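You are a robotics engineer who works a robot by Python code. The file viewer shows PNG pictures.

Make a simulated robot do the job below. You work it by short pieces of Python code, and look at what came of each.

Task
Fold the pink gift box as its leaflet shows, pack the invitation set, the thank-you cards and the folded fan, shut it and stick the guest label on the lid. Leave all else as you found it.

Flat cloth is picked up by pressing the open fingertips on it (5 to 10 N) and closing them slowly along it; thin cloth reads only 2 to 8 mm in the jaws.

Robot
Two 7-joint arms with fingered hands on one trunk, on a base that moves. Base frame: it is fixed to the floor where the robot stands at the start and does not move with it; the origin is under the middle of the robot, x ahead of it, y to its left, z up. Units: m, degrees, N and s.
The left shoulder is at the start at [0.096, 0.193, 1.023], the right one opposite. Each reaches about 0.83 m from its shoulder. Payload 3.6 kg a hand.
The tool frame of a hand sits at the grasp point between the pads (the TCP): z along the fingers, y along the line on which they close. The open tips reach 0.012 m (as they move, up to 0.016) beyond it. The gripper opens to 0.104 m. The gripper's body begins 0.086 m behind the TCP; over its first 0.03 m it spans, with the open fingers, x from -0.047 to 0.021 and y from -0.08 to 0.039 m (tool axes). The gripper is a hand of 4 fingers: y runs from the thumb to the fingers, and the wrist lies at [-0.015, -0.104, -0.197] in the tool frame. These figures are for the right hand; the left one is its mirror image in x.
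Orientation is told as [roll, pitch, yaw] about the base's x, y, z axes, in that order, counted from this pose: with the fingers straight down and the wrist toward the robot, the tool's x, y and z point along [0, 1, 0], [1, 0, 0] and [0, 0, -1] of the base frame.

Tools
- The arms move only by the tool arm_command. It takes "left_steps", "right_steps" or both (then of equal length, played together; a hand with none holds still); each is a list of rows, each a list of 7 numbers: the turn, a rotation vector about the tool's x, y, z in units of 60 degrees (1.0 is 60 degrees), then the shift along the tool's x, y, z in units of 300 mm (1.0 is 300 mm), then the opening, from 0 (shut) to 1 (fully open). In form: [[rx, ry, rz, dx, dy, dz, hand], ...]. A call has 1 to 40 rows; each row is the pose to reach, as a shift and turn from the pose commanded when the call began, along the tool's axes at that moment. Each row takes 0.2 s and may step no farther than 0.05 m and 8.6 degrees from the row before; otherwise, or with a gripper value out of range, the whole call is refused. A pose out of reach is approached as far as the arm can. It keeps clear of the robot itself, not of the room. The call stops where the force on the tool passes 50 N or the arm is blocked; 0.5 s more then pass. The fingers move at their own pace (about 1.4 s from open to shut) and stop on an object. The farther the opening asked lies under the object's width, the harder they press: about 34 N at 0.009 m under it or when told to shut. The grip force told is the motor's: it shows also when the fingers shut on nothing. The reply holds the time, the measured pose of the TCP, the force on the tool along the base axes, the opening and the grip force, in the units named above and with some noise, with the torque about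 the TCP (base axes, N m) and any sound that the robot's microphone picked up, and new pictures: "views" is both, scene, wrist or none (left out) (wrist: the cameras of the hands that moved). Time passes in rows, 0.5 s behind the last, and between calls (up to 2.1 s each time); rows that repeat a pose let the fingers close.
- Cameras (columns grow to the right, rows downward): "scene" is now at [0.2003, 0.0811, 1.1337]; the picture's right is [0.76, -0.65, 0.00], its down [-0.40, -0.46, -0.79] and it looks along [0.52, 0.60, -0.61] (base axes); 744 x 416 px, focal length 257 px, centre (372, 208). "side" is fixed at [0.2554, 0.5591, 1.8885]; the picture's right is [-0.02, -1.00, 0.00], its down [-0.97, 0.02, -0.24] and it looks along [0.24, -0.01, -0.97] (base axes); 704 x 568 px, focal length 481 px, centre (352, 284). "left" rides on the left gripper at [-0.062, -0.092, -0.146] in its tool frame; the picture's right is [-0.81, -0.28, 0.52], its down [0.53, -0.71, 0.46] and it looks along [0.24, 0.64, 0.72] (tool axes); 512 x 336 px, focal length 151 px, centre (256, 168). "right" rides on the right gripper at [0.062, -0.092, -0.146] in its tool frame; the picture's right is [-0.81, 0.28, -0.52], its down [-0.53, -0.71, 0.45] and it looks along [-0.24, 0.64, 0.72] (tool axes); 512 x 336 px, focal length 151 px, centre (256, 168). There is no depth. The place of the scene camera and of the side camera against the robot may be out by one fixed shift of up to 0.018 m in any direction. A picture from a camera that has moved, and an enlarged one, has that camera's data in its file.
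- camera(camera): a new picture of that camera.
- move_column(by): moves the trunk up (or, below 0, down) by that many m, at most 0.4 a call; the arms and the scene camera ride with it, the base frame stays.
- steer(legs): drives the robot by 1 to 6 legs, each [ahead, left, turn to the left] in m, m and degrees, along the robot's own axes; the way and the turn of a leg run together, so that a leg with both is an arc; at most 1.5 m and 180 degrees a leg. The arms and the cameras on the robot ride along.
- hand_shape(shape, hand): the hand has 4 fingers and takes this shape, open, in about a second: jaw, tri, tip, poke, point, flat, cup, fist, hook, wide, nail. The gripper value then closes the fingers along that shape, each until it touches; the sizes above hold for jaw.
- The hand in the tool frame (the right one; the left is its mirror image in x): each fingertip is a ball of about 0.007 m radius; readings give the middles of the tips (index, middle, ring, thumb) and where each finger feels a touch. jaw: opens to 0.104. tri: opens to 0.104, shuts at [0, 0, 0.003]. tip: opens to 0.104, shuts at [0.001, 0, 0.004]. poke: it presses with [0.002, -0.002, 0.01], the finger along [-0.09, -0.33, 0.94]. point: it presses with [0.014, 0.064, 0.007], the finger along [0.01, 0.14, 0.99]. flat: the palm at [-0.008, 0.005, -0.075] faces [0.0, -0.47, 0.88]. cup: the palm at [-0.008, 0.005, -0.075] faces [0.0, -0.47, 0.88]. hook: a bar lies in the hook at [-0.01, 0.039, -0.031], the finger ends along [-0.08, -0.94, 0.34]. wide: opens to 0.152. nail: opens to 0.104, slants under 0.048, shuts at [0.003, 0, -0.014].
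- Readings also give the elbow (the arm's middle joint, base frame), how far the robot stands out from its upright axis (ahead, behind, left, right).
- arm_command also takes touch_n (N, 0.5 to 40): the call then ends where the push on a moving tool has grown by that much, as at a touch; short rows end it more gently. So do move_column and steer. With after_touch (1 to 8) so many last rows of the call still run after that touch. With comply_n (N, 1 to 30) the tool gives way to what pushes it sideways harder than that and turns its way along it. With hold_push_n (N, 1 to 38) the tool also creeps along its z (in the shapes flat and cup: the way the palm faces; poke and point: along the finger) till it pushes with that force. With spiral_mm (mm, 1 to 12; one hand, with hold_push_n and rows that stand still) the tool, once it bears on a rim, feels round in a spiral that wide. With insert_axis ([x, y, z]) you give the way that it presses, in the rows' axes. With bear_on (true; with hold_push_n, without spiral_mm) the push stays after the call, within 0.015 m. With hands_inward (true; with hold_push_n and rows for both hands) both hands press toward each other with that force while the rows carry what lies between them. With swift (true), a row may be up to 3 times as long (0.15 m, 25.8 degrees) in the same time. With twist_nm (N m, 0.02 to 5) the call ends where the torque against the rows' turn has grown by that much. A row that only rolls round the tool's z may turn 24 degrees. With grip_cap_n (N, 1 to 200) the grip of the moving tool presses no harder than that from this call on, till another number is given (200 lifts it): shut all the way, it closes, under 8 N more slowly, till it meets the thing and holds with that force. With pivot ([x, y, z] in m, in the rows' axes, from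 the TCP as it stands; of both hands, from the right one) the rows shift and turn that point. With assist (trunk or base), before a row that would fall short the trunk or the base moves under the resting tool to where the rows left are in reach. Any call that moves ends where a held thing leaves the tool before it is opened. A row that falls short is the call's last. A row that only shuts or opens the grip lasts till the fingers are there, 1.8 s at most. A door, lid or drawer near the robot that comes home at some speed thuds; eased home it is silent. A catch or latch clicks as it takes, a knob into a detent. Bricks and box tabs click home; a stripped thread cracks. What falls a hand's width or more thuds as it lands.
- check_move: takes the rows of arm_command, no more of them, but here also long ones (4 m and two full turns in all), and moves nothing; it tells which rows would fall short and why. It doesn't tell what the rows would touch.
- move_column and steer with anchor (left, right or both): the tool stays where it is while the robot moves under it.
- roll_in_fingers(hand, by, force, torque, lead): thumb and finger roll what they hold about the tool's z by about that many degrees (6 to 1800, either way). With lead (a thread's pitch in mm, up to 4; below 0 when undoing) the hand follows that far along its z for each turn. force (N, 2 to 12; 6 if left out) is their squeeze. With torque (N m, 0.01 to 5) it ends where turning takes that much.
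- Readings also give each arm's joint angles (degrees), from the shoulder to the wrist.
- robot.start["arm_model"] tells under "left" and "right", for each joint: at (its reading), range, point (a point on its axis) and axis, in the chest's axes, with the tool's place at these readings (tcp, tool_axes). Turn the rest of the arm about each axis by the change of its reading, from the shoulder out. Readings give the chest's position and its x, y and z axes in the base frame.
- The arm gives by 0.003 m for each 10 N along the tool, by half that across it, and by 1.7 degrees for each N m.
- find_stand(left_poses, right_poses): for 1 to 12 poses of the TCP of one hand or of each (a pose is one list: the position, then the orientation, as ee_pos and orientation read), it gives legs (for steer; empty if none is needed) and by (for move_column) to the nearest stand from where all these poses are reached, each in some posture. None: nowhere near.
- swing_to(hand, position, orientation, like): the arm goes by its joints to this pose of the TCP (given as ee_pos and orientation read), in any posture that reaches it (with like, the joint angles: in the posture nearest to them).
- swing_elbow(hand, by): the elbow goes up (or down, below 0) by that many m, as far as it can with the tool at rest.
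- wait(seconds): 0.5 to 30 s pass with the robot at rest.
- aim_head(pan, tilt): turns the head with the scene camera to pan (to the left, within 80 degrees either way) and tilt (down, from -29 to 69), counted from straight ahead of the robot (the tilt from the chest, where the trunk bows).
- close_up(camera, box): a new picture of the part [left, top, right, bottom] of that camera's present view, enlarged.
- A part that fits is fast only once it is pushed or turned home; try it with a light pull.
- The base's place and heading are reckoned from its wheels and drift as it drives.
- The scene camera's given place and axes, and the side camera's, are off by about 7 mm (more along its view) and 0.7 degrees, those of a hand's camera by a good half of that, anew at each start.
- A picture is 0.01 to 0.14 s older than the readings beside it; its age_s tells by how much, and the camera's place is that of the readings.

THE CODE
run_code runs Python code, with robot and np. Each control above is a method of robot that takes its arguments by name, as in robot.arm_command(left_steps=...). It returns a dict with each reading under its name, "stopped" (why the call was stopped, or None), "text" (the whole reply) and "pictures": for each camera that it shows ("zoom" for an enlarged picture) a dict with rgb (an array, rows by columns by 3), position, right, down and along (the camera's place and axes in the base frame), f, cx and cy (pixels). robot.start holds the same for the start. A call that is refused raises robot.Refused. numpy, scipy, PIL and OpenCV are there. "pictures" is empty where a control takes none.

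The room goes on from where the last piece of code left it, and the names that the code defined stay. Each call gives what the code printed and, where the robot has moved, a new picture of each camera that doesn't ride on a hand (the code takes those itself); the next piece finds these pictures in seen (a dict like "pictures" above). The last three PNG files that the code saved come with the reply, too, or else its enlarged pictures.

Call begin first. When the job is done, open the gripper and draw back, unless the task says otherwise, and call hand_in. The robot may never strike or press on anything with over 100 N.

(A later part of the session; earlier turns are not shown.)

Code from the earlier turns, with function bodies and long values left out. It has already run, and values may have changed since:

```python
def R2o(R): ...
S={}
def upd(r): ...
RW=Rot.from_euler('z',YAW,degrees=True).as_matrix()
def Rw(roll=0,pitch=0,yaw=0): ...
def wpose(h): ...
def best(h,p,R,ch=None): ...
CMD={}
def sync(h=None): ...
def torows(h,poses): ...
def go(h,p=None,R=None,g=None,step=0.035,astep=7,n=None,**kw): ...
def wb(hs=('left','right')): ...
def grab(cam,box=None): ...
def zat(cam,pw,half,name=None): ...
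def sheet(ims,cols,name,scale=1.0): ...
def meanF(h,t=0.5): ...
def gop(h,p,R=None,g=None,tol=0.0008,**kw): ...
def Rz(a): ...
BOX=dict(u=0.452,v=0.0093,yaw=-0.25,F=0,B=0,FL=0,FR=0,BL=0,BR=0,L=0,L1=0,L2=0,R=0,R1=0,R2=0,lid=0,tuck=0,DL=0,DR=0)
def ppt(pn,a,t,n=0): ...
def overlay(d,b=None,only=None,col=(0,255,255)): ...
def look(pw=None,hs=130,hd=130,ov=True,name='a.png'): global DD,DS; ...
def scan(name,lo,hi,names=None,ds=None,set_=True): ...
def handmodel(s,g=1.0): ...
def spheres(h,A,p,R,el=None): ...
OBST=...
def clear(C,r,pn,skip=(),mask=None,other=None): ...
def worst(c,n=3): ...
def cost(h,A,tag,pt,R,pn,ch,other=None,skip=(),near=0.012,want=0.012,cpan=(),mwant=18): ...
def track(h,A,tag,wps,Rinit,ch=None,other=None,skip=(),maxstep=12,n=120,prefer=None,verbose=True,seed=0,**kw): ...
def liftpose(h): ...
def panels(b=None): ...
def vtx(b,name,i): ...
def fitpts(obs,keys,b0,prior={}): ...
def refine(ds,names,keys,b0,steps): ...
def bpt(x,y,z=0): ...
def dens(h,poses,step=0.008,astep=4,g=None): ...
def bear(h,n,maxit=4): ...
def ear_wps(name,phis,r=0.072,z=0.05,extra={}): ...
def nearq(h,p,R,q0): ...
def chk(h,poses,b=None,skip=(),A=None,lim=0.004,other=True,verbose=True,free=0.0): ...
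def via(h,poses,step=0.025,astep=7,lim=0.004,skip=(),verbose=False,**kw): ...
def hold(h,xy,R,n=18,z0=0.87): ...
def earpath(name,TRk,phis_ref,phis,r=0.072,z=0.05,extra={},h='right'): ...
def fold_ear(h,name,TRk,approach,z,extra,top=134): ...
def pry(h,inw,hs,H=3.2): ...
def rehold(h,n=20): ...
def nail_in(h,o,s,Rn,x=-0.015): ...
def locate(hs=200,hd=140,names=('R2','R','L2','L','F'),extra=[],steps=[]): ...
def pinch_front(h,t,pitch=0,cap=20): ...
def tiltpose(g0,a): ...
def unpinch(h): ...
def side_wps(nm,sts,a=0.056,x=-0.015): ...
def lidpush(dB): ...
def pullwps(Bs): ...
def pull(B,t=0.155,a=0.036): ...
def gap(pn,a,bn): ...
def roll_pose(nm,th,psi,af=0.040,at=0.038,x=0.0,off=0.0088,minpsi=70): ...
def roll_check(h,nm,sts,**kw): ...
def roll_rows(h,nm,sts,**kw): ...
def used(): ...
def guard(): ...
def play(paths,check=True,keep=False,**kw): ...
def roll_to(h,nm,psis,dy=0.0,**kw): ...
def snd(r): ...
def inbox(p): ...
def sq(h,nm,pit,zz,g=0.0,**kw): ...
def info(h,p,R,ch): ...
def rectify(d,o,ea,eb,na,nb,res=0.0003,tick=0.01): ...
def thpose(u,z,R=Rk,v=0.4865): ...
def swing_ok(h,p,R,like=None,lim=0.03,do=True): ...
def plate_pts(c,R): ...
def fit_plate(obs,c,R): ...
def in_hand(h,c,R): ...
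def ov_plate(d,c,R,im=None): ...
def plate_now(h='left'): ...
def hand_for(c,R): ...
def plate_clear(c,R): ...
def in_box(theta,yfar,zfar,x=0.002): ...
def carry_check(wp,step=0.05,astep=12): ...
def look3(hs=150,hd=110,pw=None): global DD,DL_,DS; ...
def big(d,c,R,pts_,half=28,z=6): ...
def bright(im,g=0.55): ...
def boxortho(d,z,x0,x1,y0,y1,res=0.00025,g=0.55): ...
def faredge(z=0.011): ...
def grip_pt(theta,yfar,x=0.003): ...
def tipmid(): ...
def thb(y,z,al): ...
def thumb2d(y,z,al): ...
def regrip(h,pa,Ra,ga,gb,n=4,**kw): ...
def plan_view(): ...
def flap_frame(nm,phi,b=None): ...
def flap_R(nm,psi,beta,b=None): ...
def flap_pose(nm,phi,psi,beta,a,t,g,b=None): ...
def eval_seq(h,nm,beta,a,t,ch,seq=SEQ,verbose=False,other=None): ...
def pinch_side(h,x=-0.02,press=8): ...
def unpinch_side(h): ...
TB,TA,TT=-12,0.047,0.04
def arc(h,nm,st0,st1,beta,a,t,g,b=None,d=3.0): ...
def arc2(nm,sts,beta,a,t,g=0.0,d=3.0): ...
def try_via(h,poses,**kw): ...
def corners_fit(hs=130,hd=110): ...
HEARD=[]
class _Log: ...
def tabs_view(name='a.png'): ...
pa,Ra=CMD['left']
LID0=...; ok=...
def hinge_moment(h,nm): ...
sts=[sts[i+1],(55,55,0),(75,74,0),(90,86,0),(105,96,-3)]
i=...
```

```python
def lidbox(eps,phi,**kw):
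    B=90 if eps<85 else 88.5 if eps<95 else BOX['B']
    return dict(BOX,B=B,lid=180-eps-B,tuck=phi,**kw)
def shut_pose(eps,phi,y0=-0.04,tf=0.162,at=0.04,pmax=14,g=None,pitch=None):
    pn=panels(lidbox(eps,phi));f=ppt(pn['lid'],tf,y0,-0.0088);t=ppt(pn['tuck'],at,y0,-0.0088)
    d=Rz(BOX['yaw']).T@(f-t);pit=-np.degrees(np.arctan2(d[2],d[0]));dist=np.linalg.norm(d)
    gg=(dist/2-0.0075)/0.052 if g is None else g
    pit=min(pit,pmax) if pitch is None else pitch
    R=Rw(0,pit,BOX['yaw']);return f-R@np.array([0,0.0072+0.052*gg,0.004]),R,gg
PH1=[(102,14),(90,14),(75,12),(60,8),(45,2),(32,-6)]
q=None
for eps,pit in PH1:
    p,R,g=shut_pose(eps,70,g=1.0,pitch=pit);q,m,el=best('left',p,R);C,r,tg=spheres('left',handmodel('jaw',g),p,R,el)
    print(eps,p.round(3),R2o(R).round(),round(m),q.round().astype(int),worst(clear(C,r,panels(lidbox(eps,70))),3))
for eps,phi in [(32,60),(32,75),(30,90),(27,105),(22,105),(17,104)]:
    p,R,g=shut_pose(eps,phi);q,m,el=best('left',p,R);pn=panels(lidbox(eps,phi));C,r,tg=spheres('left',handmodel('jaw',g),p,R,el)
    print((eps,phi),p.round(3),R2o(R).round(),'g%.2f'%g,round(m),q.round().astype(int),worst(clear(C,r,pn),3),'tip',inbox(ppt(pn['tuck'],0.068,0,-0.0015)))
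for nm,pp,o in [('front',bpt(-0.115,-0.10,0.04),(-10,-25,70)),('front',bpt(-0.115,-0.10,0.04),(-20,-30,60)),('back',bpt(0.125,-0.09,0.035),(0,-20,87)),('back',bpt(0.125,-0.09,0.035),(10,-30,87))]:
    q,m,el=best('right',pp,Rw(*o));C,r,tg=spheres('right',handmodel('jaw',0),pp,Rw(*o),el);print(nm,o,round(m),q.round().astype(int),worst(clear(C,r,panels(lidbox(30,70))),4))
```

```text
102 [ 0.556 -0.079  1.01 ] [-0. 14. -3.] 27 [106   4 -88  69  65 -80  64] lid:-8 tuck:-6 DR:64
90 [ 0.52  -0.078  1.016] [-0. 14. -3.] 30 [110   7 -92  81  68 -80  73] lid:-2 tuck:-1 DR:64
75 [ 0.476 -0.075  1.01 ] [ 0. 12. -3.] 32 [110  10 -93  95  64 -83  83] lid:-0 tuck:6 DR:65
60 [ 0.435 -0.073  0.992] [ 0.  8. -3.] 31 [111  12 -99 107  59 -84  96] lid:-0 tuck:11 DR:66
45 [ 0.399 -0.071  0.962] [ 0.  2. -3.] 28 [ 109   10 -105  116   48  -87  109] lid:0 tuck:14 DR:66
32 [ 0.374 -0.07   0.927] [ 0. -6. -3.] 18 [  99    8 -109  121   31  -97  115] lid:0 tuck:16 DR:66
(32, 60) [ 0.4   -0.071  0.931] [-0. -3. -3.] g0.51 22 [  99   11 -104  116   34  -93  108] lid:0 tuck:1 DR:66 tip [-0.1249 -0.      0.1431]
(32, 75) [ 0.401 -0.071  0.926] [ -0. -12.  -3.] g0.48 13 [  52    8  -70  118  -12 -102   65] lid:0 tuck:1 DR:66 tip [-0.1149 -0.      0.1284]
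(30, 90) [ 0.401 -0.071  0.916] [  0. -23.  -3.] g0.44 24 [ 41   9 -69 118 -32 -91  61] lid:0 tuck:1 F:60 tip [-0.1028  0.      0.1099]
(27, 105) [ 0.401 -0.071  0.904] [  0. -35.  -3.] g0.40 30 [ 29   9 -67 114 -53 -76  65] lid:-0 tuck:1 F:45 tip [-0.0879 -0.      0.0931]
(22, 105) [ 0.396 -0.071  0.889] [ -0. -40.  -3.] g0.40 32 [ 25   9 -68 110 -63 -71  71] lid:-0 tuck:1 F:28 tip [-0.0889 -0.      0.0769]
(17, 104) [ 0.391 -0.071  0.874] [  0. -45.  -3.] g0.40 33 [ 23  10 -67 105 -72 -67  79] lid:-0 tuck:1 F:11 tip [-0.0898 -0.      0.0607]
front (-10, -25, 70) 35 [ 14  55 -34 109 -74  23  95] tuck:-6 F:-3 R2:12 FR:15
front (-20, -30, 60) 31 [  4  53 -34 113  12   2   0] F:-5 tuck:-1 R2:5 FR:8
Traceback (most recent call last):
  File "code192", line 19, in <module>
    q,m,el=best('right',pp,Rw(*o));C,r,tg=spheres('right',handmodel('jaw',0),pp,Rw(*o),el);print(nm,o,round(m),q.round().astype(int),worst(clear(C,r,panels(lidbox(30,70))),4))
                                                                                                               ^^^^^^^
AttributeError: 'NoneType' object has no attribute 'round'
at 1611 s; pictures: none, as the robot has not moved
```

```python
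for pit,tf in ((14,0.172),(22,0.172),(22,0.165),(28,0.165)):
    p,R,g=shut_pose(102,70,g=1.0,pitch=pit,tf=tf,y0=-0.02);q,m,el=best('left',p,R);C,r,tg=spheres('left',handmodel('jaw',g),p,R,el);print(pit,tf,round(m),None if q is None else q.round(),worst(clear(C,r,panels(lidbox(102,70))),3))
AJc=handmodel('jaw',0)
def post_search(side,states,ylim,n=500,seed=0,others=()):
    rng=np.random.default_rng(seed);out=[];pns=[panels(lidbox(*s)) for s in states];ex=Rz(BOX['yaw'])[:,0]
    for i in range(n):
        o=(rng.uniform(-40,40),rng.uniform(-50,10),rng.uniform(10,100));R=Rw(*o);p=bpt(side*0.14,rng.uniform(*ylim),rng.uniform(0.03,0.05))
        C,r,tg=spheres('right',AJc,p,R);cb=np.array([inbox(c) for c in C]);mk=(cb[:,2]<0.07)&(cb[:,1]>-0.128)
        if not mk.any(): continue
        gaps=side*cb[mk,0]-r[mk]-0.0985;k=gaps.argmin()
        if tg[mk][k]>3 or cb[mk][k,2]>0.06: continue
        p=p-side*ex*(gaps[k]-0.001);q,m,el=best('right',p,R)
        if q is None or m<20: continue
        C,r,tg=spheres('right',AJc,p,R,el);cl={}
        for pn in pns:
            for kk,v in clear(C,r,pn,('F','B','R','R1','R2','FR','BR','base')).items(): cl[kk]=min(cl.get(kk,9),v)
        for ot in others: cl['other']=min(cl.get('other',9),clear(C,r,{},(),None,ot)['other'])
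        cw=min(clear(C,r,{k:pns[0][k] for k in('R','R1')},tuple(OBST)).values())
        if cw<0: continue
        out.append((min(min(cl.values()),0.025)*1000+min(m,40)*0.3,p,o,m,q,worst(cl,3),cb[mk][k]))
    out.sort(key=lambda e:-e[0])
    for e in out[:5]: print(round(e[0],1),e[1].round(3),np.round(e[2]),round(e[3]),e[4].round().astype(int),e[5],e[6])
    return out
def lsph(eps,phi,**kw):
    p,R,g=shut_pose(eps,phi,**kw);q,m,el=best('left',p,R);return spheres('left',handmodel('jaw',g),p,R,el)
PF=post_search(-1,[(60,70),(45,70),(38,70),(32,70)],(-0.11,-0.07),others=[lsph(45,70,g=1.0,pitch=2),lsph(32,70,g=1.0,pitch=-6),lsph(32,75)])
PB=post_search(1,[(32,70),(20,104)],(-0.12,-0.09),n=700,others=[lsph(32,75)])
```

```text
14 0.172 30 [108.   7. -89.  72.  68. -80.  64.] lid:-5 tuck:-4 DR:85
22 0.172 25 [109.   2. -88.  59.  76. -83.  55.] lid:-2 tuck:-1 DR:85
22 0.165 26 [109.   3. -88.  60.  75. -82.  55.] lid:-3 tuck:-3 DR:84
28 0.165 21 [109.  -2. -86.  47.  80. -86.  47.] lid:-1 tuck:0 DR:84
37.0 [ 0.345 -0.121  0.803] [-29. -50.  47.] 41 [ -4  38 -35 103  47  34 -47] tuck:26 table:27 DR:36 [-0.1252 -0.1129  0.0549]
37.0 [ 0.342 -0.128  0.805] [-31. -48.  58.] 41 [ -2  44 -36 103  36  32 -33] tuck:26 table:29 DR:34 [-0.1221 -0.1171  0.0577]
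36.8 [ 0.336 -0.121  0.801] [ -9. -46.  53.] 41 [  1  48 -32 103   4  25  15] table:25 tuck:26 DR:33 [-0.116  -0.1068  0.0464]
36.6 [ 0.334 -0.126  0.801] [ 31. -45.  11.] 45 [ -1  46 -34  99  29  32  18] table:25 DR:34 tuck:41 [-0.1144 -0.1241  0.0534]
36.6 [ 0.337 -0.12   0.804] [-32. -48.  85.] 52 [  6  45 -29  92 -19  45  22] tuck:25 table:27 DR:42 [-0.1165 -0.0996  0.0562]
21.1 [ 0.579 -0.16   0.796] [26.  4. 30.] 39 [ 67  24 -42  41  86 -58 -32] lid:9 DR:15 table:16 [ 0.1326 -0.1252  0.0365]
20.3 [ 0.579 -0.16   0.806] [27. -4. 32.] 43 [ 63  26 -36  45  90 -57 -39] lid:8 DR:14 table:26 [ 0.1325 -0.1259  0.0447]
19.3 [ 0.576 -0.158  0.803] [ 11. -17.  62.] 25 [ 71  22 -46  27 -70  66  93] lid:12 DR:16 table:29 [ 0.1363 -0.1262  0.0395]
19.0 [ 0.575 -0.16   0.811] [ 4. -8. 68.] 43 [ 67  25 -41  45  90 -65 -74] lid:7 DR:11 table:39 [ 0.1365 -0.11    0.0462]
18.6 [ 0.58  -0.161  0.812] [29. -2. 28.] 45 [ 62  27 -36  47  89 -57 -32] lid:7 DR:12 table:31 [ 0.1322 -0.1258  0.0516]
at 1611 s; pictures: none, as the robot has not moved
```

```python
pa,Ra=CMD['left'];via('left',[(pa-Ra[:,2]*0.06+[0,0,0.01],Ra)],skip=('tuck',),step=0.015)
unpinch_side('right');go('right',g=0.0,n=5)
corners_fit()
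e=PF[4];Rpf=Rw(*e[2]);ppf=e[1]+Rz(BOX['yaw'])[:,0]*0
def post_pose(side,o,y,z):
    R=Rw(*o);p=bpt(side*0.14,y,z);C,r,tg=spheres('right',AJc,p,R);cb=np.array([inbox(c) for c in C]);mk=(cb[:,2]<0.07)&(cb[:,1]>-0.128)
    return p-side*Rz(BOX['yaw'])[:,0]*((side*cb[mk,0]-r[mk]-0.0985).min()),R
ppf,Rpf=post_pose(-1,(-30,-47,82),-0.088,0.04);ex=Rz(BOX['yaw'])[:,0]
print(try_via('right',[(np.array([0.35,-0.22,0.87]),Rw(-20,-35,84)),(ppf-ex*0.02+[0,-0.03,0.015],Rpf),(ppf-ex*0.008,Rpf)],verbose=True))
p1,R1_,_=shut_pose(107,70,g=1.0,pitch=22,tf=0.172,y0=-0.02)
print(try_via('left',[(np.array([0.49,0.0,1.12]),Rw(-5,-35,-3),0.8),(p1+[0,0,0.11],Rw(0,12,BOX['yaw']),1.0),(p1+[0,0,0.05],R1_,1.0)],verbose=True));wb()
look(bpt(0.05,0,0.17),hs=170,hd=130)
```

```text
{'u': 0.4716, 'v': -0.0363, 'yaw': -3.3769} 0.75
{'lid': -6.6303, 'DR': 85.249, 'DL': 86.6449, 'tuck': 70.045} 0.72
clear F:9 R:12 R1:14
True
clear tuck:20 lid:27 DL:72
True
left [ 0.5787 -0.0648  1.0716] [-0.5 22.3 -3.5] F [ 0.1 -0.8  0.2] w 0.0983 0.0 J [101  -6 -57  50  50 -98  42]
right [ 0.3284 -0.1134  0.8043] [-29.7 -47.1  81.6] F [-0.4 -0.   1.2] w 0.0002 33.4 J [ 26  58 -66  96  23  42 -10]
at 1627 s; pictures: scene, side, a.png
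```

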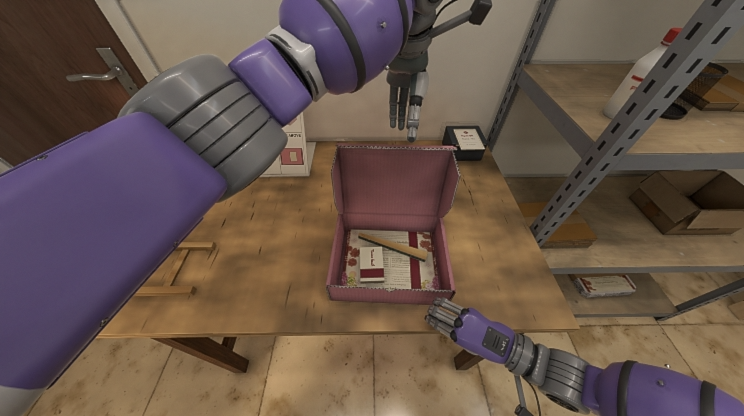

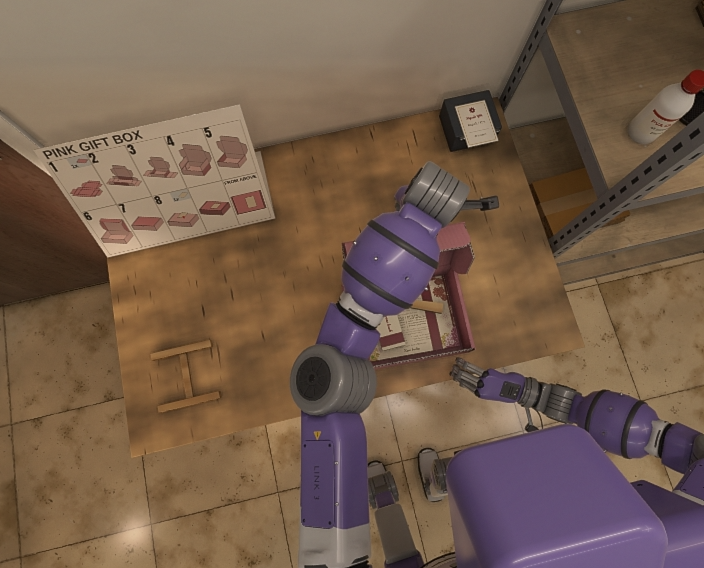

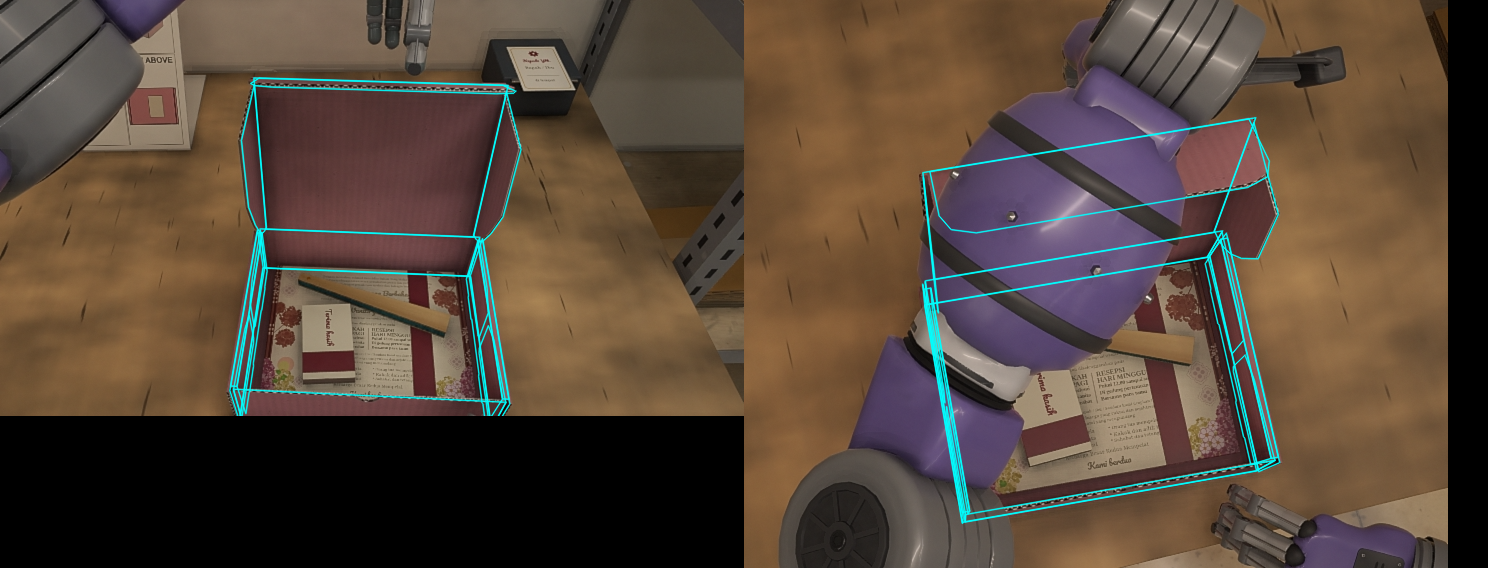

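```python
gop('right',ppf-ex*0.001,Rpf,step=0.004,touch_n=1.5)
Y0=-0.045
def lid_arc(sts,d=2.5):
    out=[]
    for s0,s1 in zip(sts,sts[1:]):
        s0=np.array(s0,float);s1=np.array(s1,float);n=int(abs(s1[0]-s0[0])/d)+1
        for k in range(1,n+1):
            s=s0+(s1-s0)*k/n;out.append(shut_pose(s[0],70,g=1.0,pitch=s[1],tf=s[2],y0=Y0))
    return out
p1,R1_,_=shut_pose(106,70,g=1.0,pitch=22,tf=0.170,y0=Y0)
go('left',p1+[0,0,0.05],R1_);go('left',p1,R1_,step=0.008,touch_n=2.5);wb(['left'])
A1=[(106,22,0.170),(90,18,0.168),(75,12,0.166),(65,9,0.165)]
A2=[(65,9,0.165),(55,6,0.164),(45,1,0.163),(32,-6,0.162)]
print(robot.check_move(left_steps=torows('left',lid_arc(A1,4)+lid_arc(A2,4)))['text'][:250])
for i in range(3):
    r=play({'left':lid_arc(A1[i:i+2])},keep=True,touch_n=6);print(A1[i+1],meanF('left').round(1),meanF('right').round(1),S['left_touch'])
    if r['stopped']: break
BOX.update(lidbox(A1[i+1][0],70))
look(bpt(0.03,0,0.12),hs=130,hd=110)
```

```text
left [ 0.5711 -0.0849  1.0218] [ 0.1 22.2 -3.3] F [-0.1 -0.4 -0.2] w 0.0983 0.1 J [104  -5 -75  49  64 -87  49]
every row is in reach
left fingertips at the last pose, as now bent (base frame): [[0.405, 0.388, 0.929], [0.403, 0.404, 0.928], [0.401, 0.421, 0.932], [0.287, 0.376, 0.919]]
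(90, 18, 0.168) [0.6 0.3 0.1] [-0.1 -0.8  0.2] [[-0.0066, 0.0406, 0.0067], None, None, None]
(75, 12, 0.166) [1.6 0.4 0.7] [-0.1  0.2 -0.3] [[-0.006, 0.0436, 0.0075], None, None, None]
(65, 9, 0.165) [ 2.  -0.5  0.5] [-0.3 -0.   0.2] [[-0.0064, 0.0472, 0.0081], None, None, None]
at 1643 s; pictures: scene, side, a.png
```

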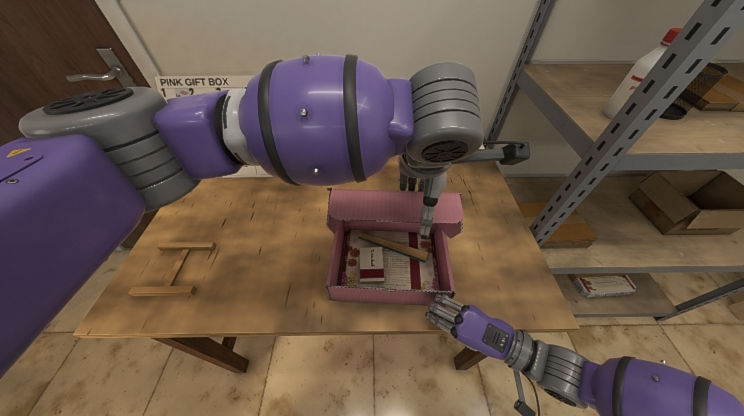

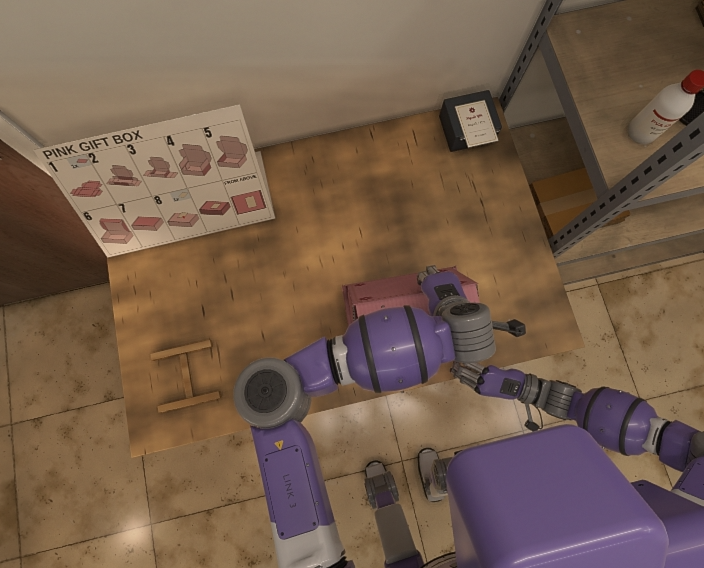

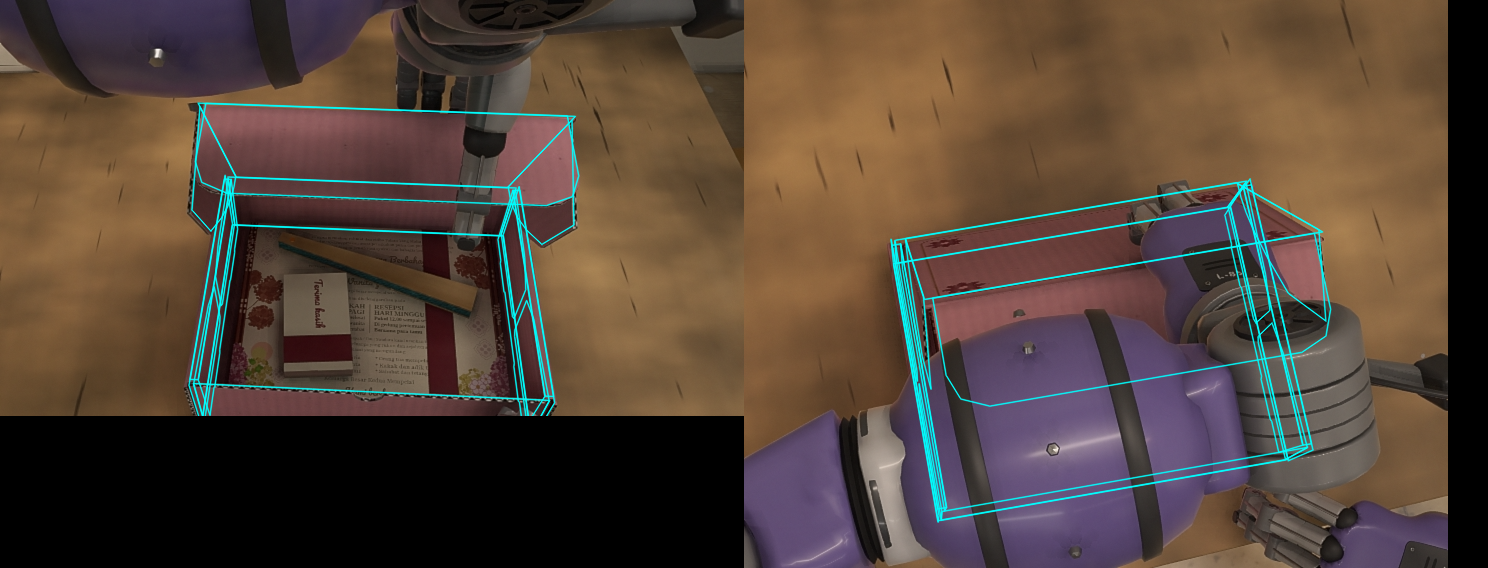

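```python
print(BOX)
print(A2)
print(wpose('left'), wpose('right'))
```

```text
{'u': 0.47156630822213136, 'v': -0.03630664977286847, 'yaw': -3.3769240681411183, 'F': 91.29396873989377, 'B': 90, 'FL': 90, 'FR': 90, 'BL': 90, 'BR': 90, 'L': 90, 'L1': 90, 'L2': 90, 'R': 90, 'R1': 90, 'R2': 90, 'lid': 25, 'tuck': 70, 'DL': 86.64492042211053, 'DR': 85.24900534662639, 'z': 0.7625, 'pitch': 0, 'roll': 0}
[(65, 9, 0.165), (55, 6, 0.164), (45, 1, 0.163), (32, -6, 0.162)]
(array([ 0.4488, -0.0784,  1.0017]), array([[ 0.057 ,  0.9858, -0.1581],
       [ 0.9984, -0.0568,  0.0056],
       [-0.0034, -0.1582, -0.9874]])) (array([ 0.3365, -0.1165,  0.8015]), array([[-0.8041,  0.0922,  0.5872],
       [ 0.4849,  0.6732,  0.5583],
       [-0.3438,  0.7337, -0.586 ]]))
at 1643 s; pictures: none, as the robot has not moved
```

```python
look(pw=[BOX['u']+0.03,BOX['v'],0.86],hs=170,hd=130,ov=False)
dl=grab('left'); dr=grab('right')
sheet([dl['rgb'],dr['rgb']],2,'b.png')
print(meanF('left'),meanF('right'))
```

```text
[ 1.2844 -0.4492  0.18  ] [ 0.0663 -0.0245 -0.52  ]
at 1648 s; pictures: scene, side, a.png, b.png
```

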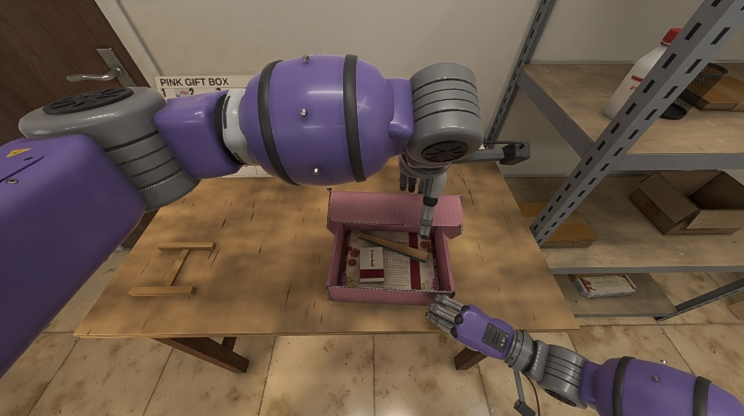

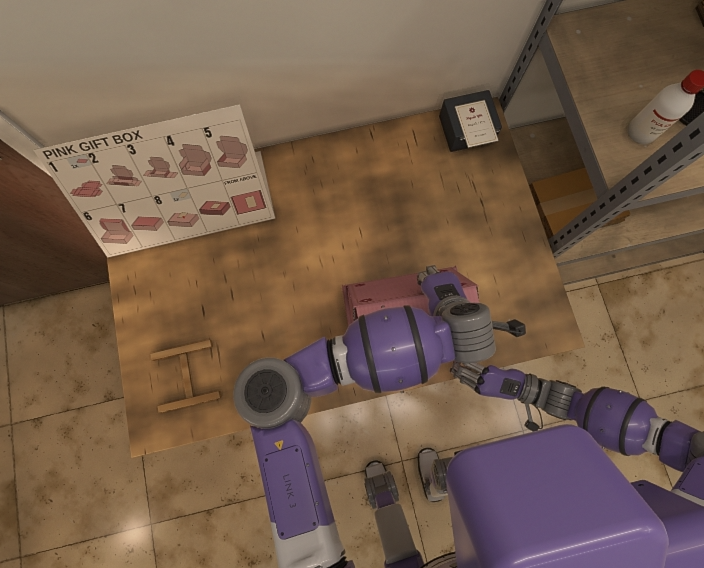

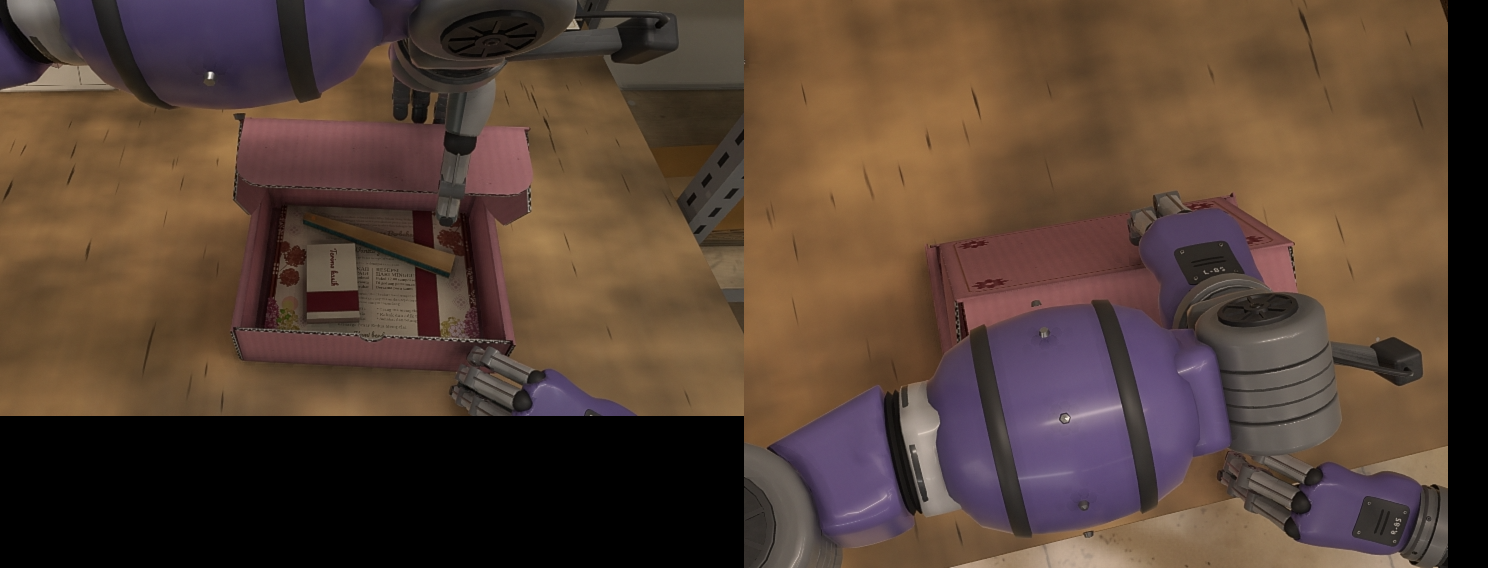

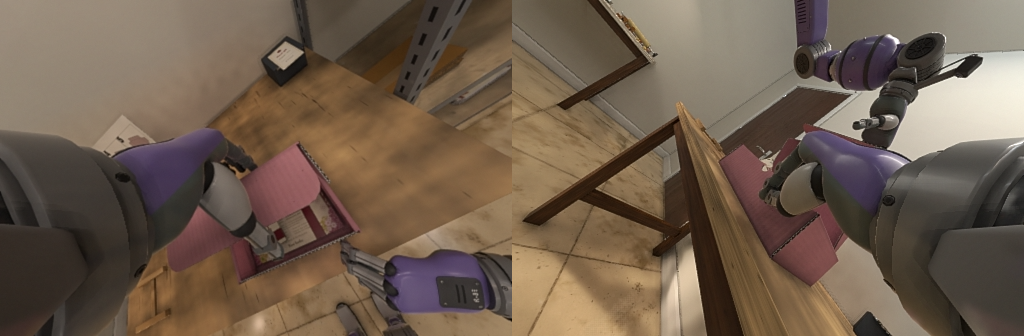

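```python
pn=panels()
for k in pn: print(k, {kk:(np.round(v,4) if hasattr(v,'shape') and v.size<4 else None) for kk,v in pn[k].items() if kk in('o','a','t','n')})
```

```text
base {'o': array([ 0.4716, -0.0363,  0.7625]), 'a': array([ 0.9983, -0.0589, -0.    ]), 't': array([0.0589, 0.9983, 0.    ]), 'n': array([ 0., -0.,  1.])}
F {'o': array([ 0.3747, -0.0306,  0.7625]), 'a': array([ 0.0225, -0.0013,  0.9997]), 't': array([0.0589, 0.9983, 0.    ]), 'n': array([ 0.998 , -0.0589, -0.0226])}
FL {'o': array([0.3822, 0.0967, 0.7625]), 'a': array([ 0.998 , -0.0589, -0.0226]), 't': array([ 0.0225, -0.0013,  0.9997]), 'n': array([-0.0589, -0.9983, -0.    ])}
FR {'o': array([ 0.3672, -0.1579,  0.7625]), 'a': array([ 0.998 , -0.0589, -0.0226]), 't': array([ 0.0225, -0.0013,  0.9997]), 'n': array([ 0.0589,  0.9983, -0.    ])}
B {'o': array([ 0.5684, -0.042 ,  0.7625]), 'a': array([ 0., -0.,  1.]), 't': array([0.0589, 0.9983, 0.    ]), 'n': array([-0.9983,  0.0589,  0.    ])}
BL {'o': array([0.5759, 0.0853, 0.7625]), 'a': array([-0.9983,  0.0589,  0.    ]), 't': array([ 0., -0.,  1.]), 'n': array([-0.0589, -0.9983,  0.    ])}
BR {'o': array([ 0.5609, -0.1693,  0.7625]), 'a': array([-0.9983,  0.0589,  0.    ]), 't': array([ 0., -0.,  1.]), 'n': array([0.0589, 0.9983, 0.    ])}
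lid {'o': array([ 0.5684, -0.042 ,  0.8355]), 'a': array([-0.4219,  0.0249,  0.9063]), 't': array([0.0589, 0.9983, 0.    ]), 'n': array([-0.9047,  0.0534, -0.4226])}
tuck {'o': array([ 0.4882, -0.0373,  1.0077]), 'a': array([-0.9945,  0.0587, -0.0872]), 't': array([0.0589, 0.9983, 0.    ]), 'n': array([ 0.087 , -0.0051, -0.9962])}
DL {'o': array([0.5755, 0.0778, 0.8355]), 'a': array([-0.8997,  0.1117, -0.4219]), 't': array([-0.4219,  0.0249,  0.9063]), 'n': array([-0.1118, -0.9934, -0.0247])}
DR {'o': array([ 0.5613, -0.1618,  0.8355]), 'a': array([-0.9065, -0.0295, -0.4212]), 't': array([-0.4219,  0.0249,  0.9063]), 'n': array([-0.0162,  0.9993, -0.035 ])}
L {'o': array([0.4792, 0.0935, 0.7625]), 'a': array([0., 0., 1.]), 't': array([ 0.9983, -0.0589, -0.    ]), 'n': array([-0.0589, -0.9983,  0.    ])}
L1 {'o': array([0.4792, 0.0935, 0.8365]), 'a': array([-0.0589, -0.9983,  0.    ]), 't': array([ 0.9983, -0.0589, -0.    ]), 'n': array([-0., -0., -1.])}
L2 {'o': array([0.4789, 0.0875, 0.8365]), 'a': array([-0., -0., -1.]), 't': array([ 0.9983, -0.0589, -0.    ]), 'n': array([ 0.0589,  0.9983, -0.    ])}
R {'o': array([ 0.4639, -0.1661,  0.7625]), 'a': array([-0., -0.,  1.]), 't': array([ 0.9983, -0.0589, -0.    ]), 'n': array([0.0589, 0.9983, 0.    ])}
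R1 {'o': array([ 0.4639, -0.1661,  0.8365]), 'a': array([0.0589, 0.9983, 0.    ]), 't': array([ 0.9983, -0.0589, -0.    ]), 'n': array([ 0.,  0., -1.])}
R2 {'o': array([ 0.4643, -0.1601,  0.8365]), 'a': array([ 0.,  0., -1.]), 't': array([ 0.9983, -0.0589, -0.    ]), 'n': array([-0.0589, -0.9983, -0.    ])}
at 1648 s; pictures: none, as the robot has not moved
```

```python
dL=zat('scene',bpt(0.05,0.125,0.11),32); dR=zat('scene',bpt(0.05,-0.125,0.11),32)
sheet([bright(dL['rgb']) if True else dL['rgb'],bright(dR['rgb']),overlay(dL),overlay(dR)],2,'a.png')
```

```text
at 1651 s; pictures: a.png
```

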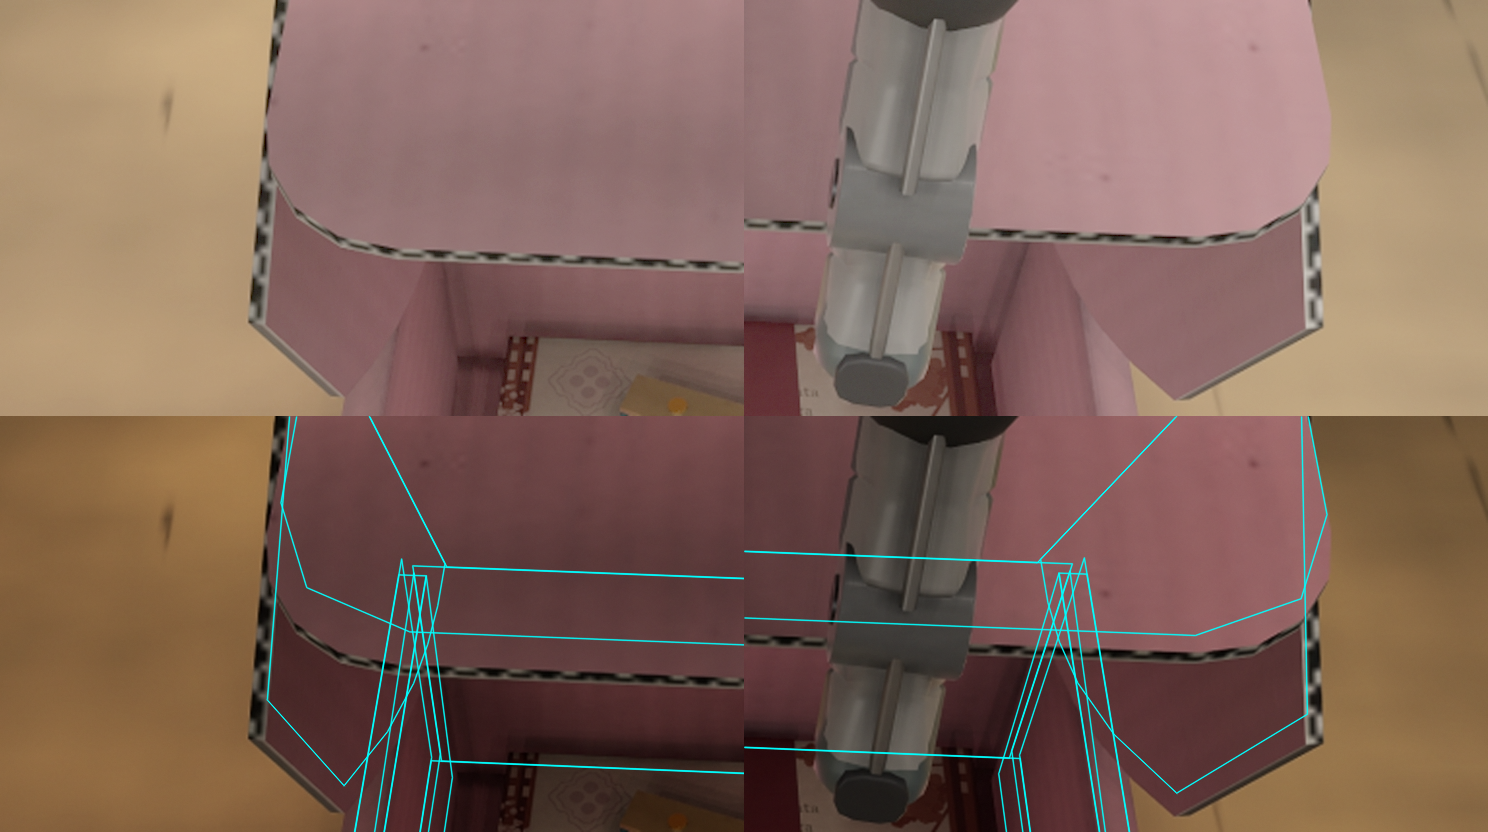

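```python
def dz(eps,phi=70):
    global BOX
    BOX=lidbox(eps,phi)
    pn=panels()
    dL=zat('scene',bpt(0.03,0.122,0.09),36); dR=zat('scene',bpt(0.03,-0.122,0.09),36)
    d3=zat('side',bpt(0.0,0.122,0.09),40); d4=zat('side',bpt(0.0,-0.122,0.09),40)
    sheet([bright(dL['rgb']),bright(dR['rgb']),bright(d3['rgb']),bright(d4['rgb'])],2,'a.png')
r=play({'left':lid_arc(A2[0:2])},keep=True,touch_n=6)
print(meanF('left'),meanF('right'),wpose('left')[0])
dz(55)
```

```text
[ 0.5217 -0.1425  1.1   ] [ 0.2256 -0.1404 -0.1   ] [ 0.423  -0.0779  0.9853]
at 1657 s; pictures: scene, side, a.png
```

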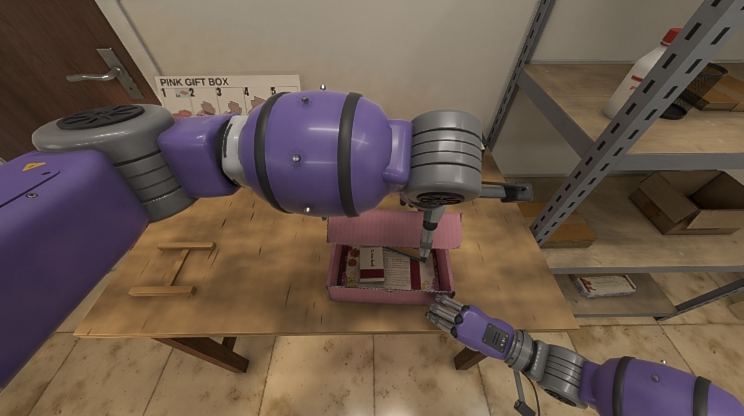

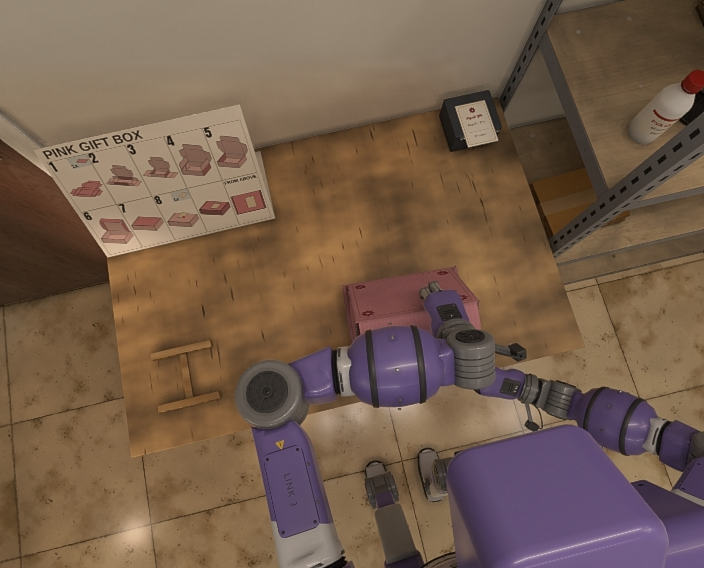

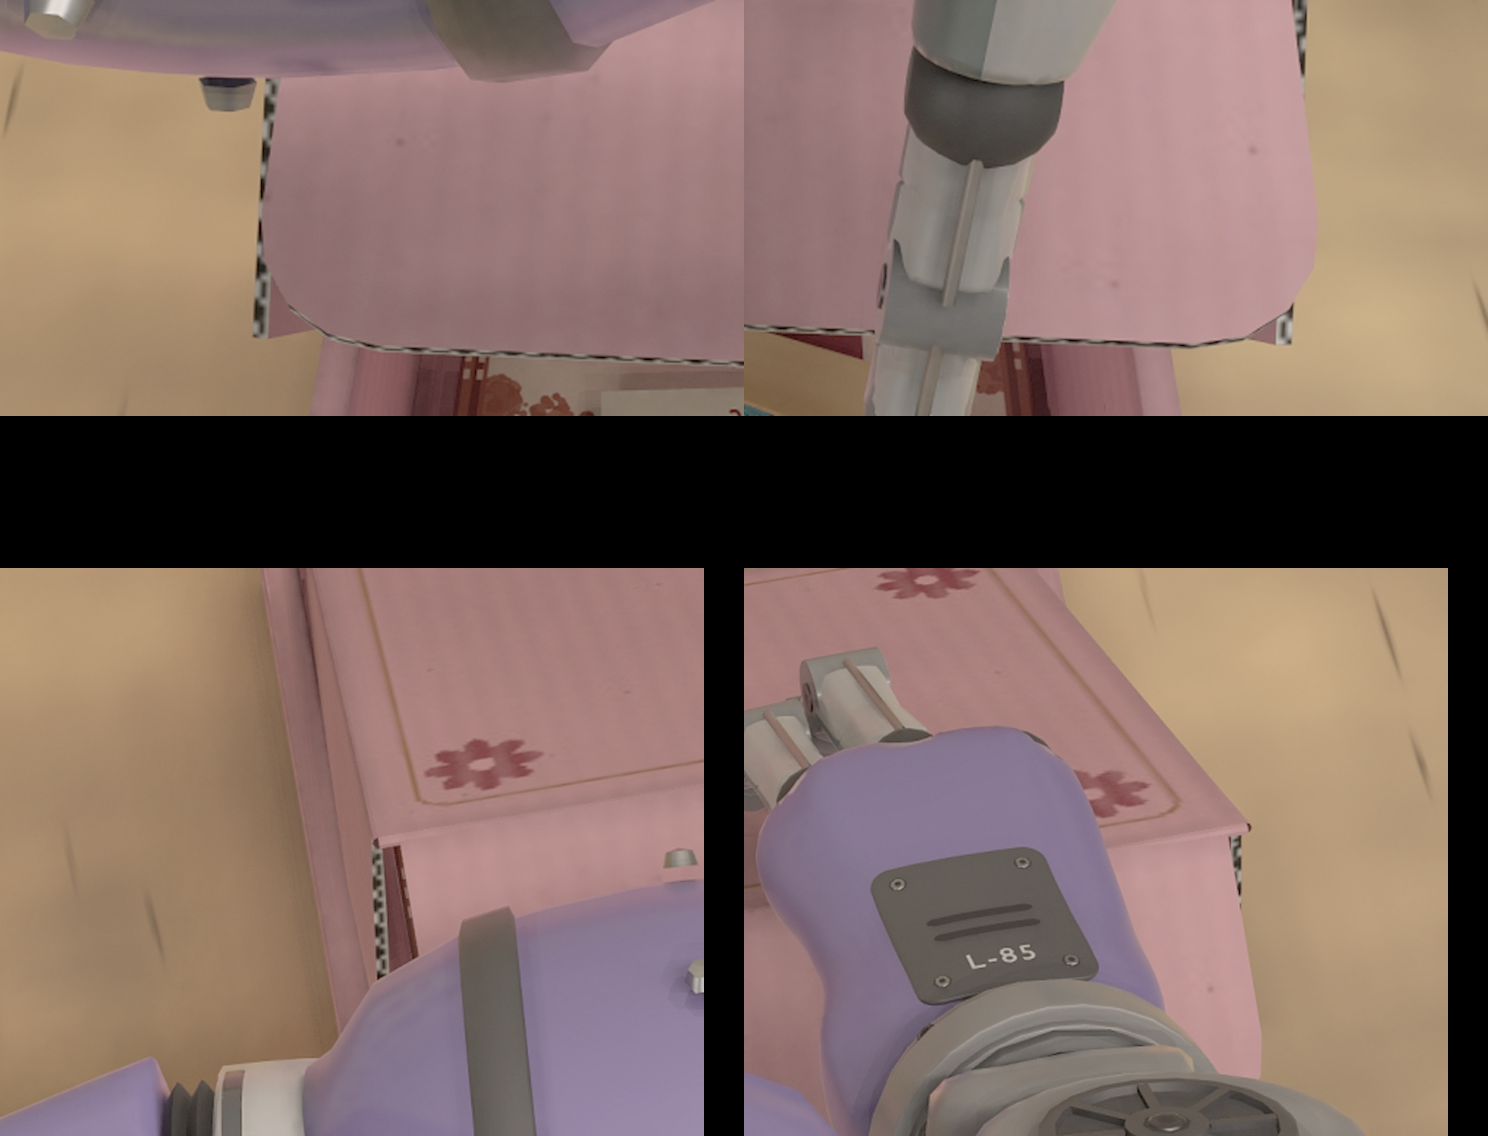

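```python
r=play({'left':lid_arc(A2[1:3])},keep=True,touch_n=6)
print(meanF('left'),meanF('right'),wpose('left')[0])
BOX=lidbox(45,70)
d3=zat('side',bpt(0.02,0.122,0.08),45); d4=zat('left',bpt(0.02,-0.122,0.08),60); d5=zat('right',bpt(0.02,-0.122,0.08),70); d6=zat('scene',bpt(-0.02,0,0.08),100)
sheet([bright(d3['rgb']),bright(d6['rgb']),bright(d4['rgb']),bright(d5['rgb'])],2,'a.png')
```

```text
[ 1.181  -0.1202  1.34  ] [-0.1544 -0.243  -0.07  ] [ 0.4    -0.0754  0.9619]
at 1663 s; pictures: scene, side, a.png
```

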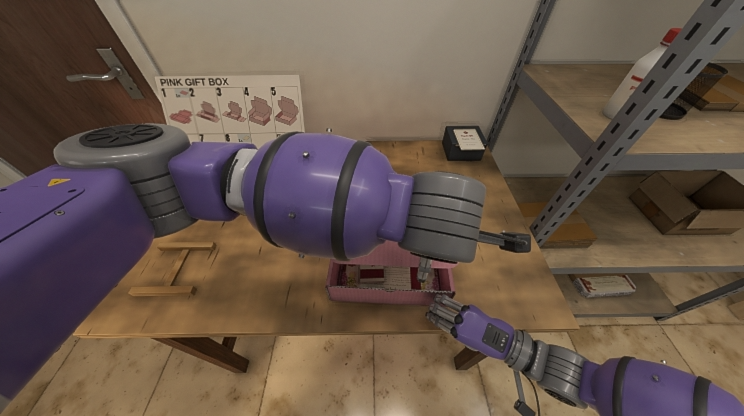

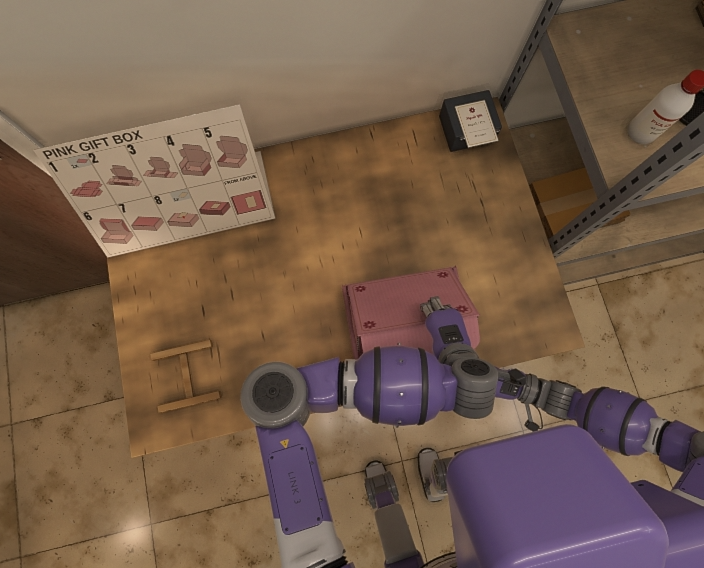

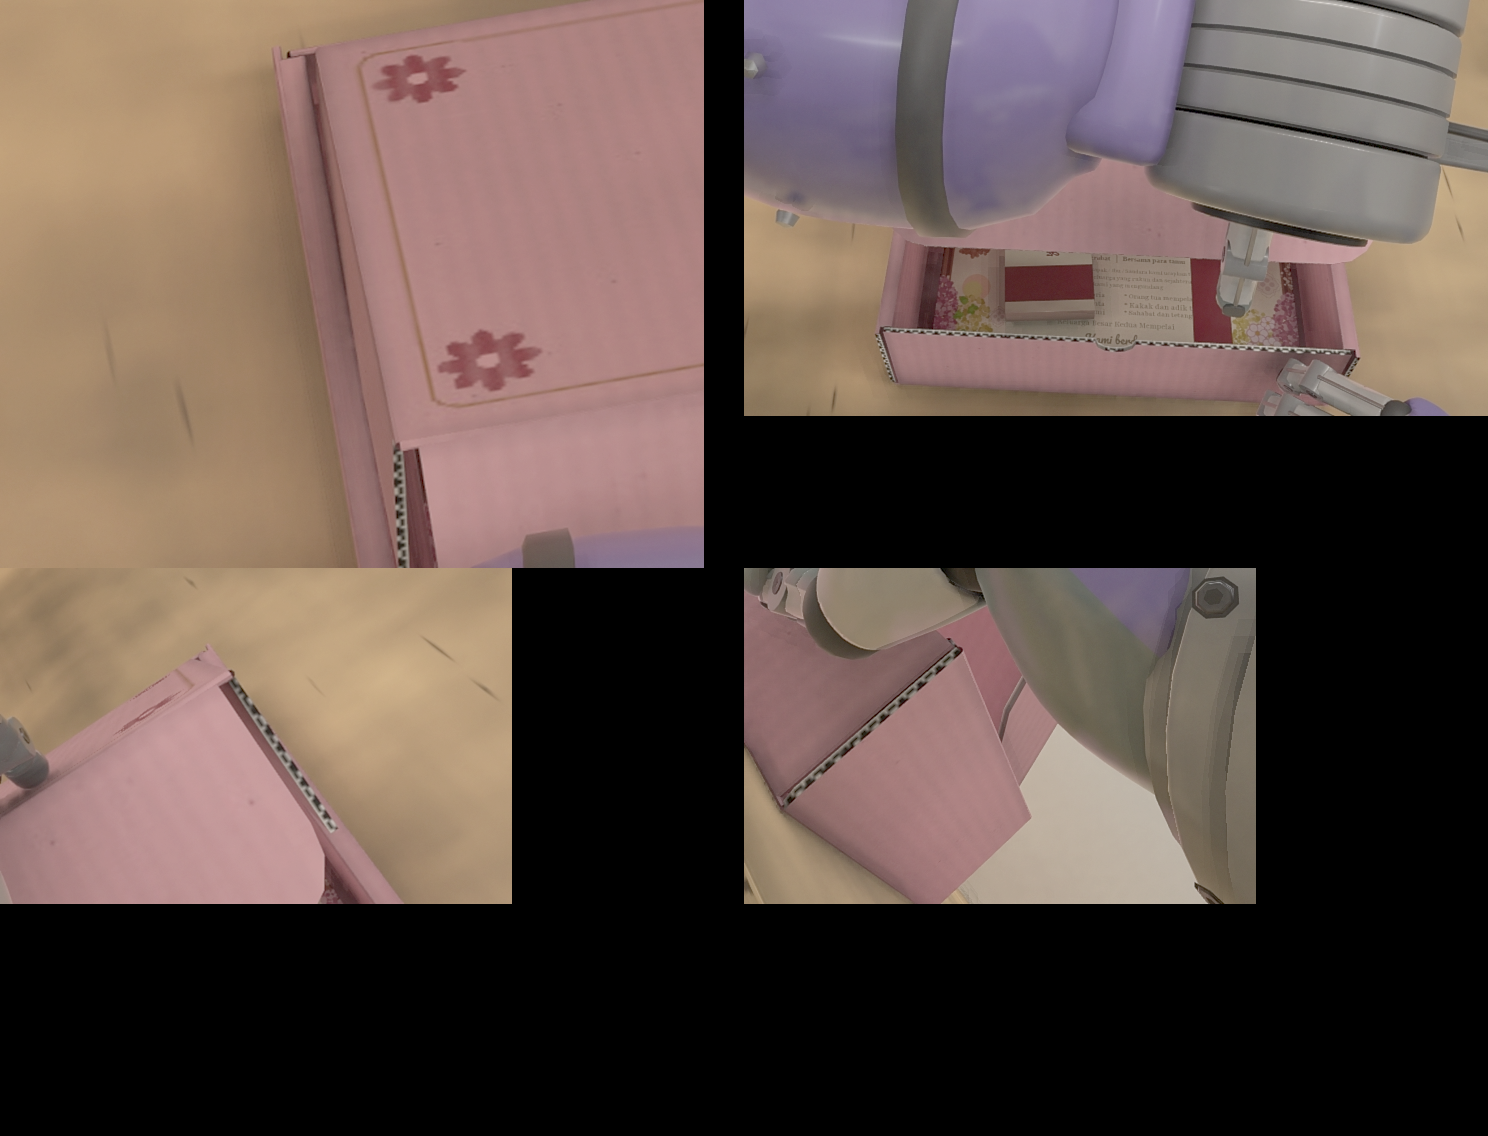

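```python
ppb,Rpb=post_pose(1,(4,-8,68),-0.115,0.048)
print(ppb,R2o(Rpb)); print(CMD['right'][0],R2o(CMD['right'][1]))
```

```text
[ 0.5744 -0.1576  0.8105] [ 4. -8. 68.]
[ 0.3364 -0.1165  0.8025] [-30. -47.  82.]
at 1663 s; pictures: none, as the robot has not moved
```

```python
Ra=CMD['right'][1]
poses=[(np.array([0.32,-0.135,0.812]),Ra),(np.array([0.33,-0.23,0.83]),Rw(-20,-35,78)),(np.array([0.46,-0.245,0.84]),Rw(-5,-20,72)),(np.array([0.595,-0.225,0.825]),Rpb),(ppb+0.018*ex+[0,0,0.002],Rpb)]
path=dens('right',poses,0.025,7)
chk('right',path,lim=-1,verbose=True)
print(robot.check_move(right_steps=torows('right',path))['text'])
```

```text
clear F:10 R:13 DR:15
every row is in reach
right fingertips at the last pose, as now bent (base frame): [[0.569, 0.352, 0.809], [0.585, 0.348, 0.809], [0.604, 0.348, 0.811], [0.577, 0.349, 0.813]]
at 1665 s; pictures: scene, side
```

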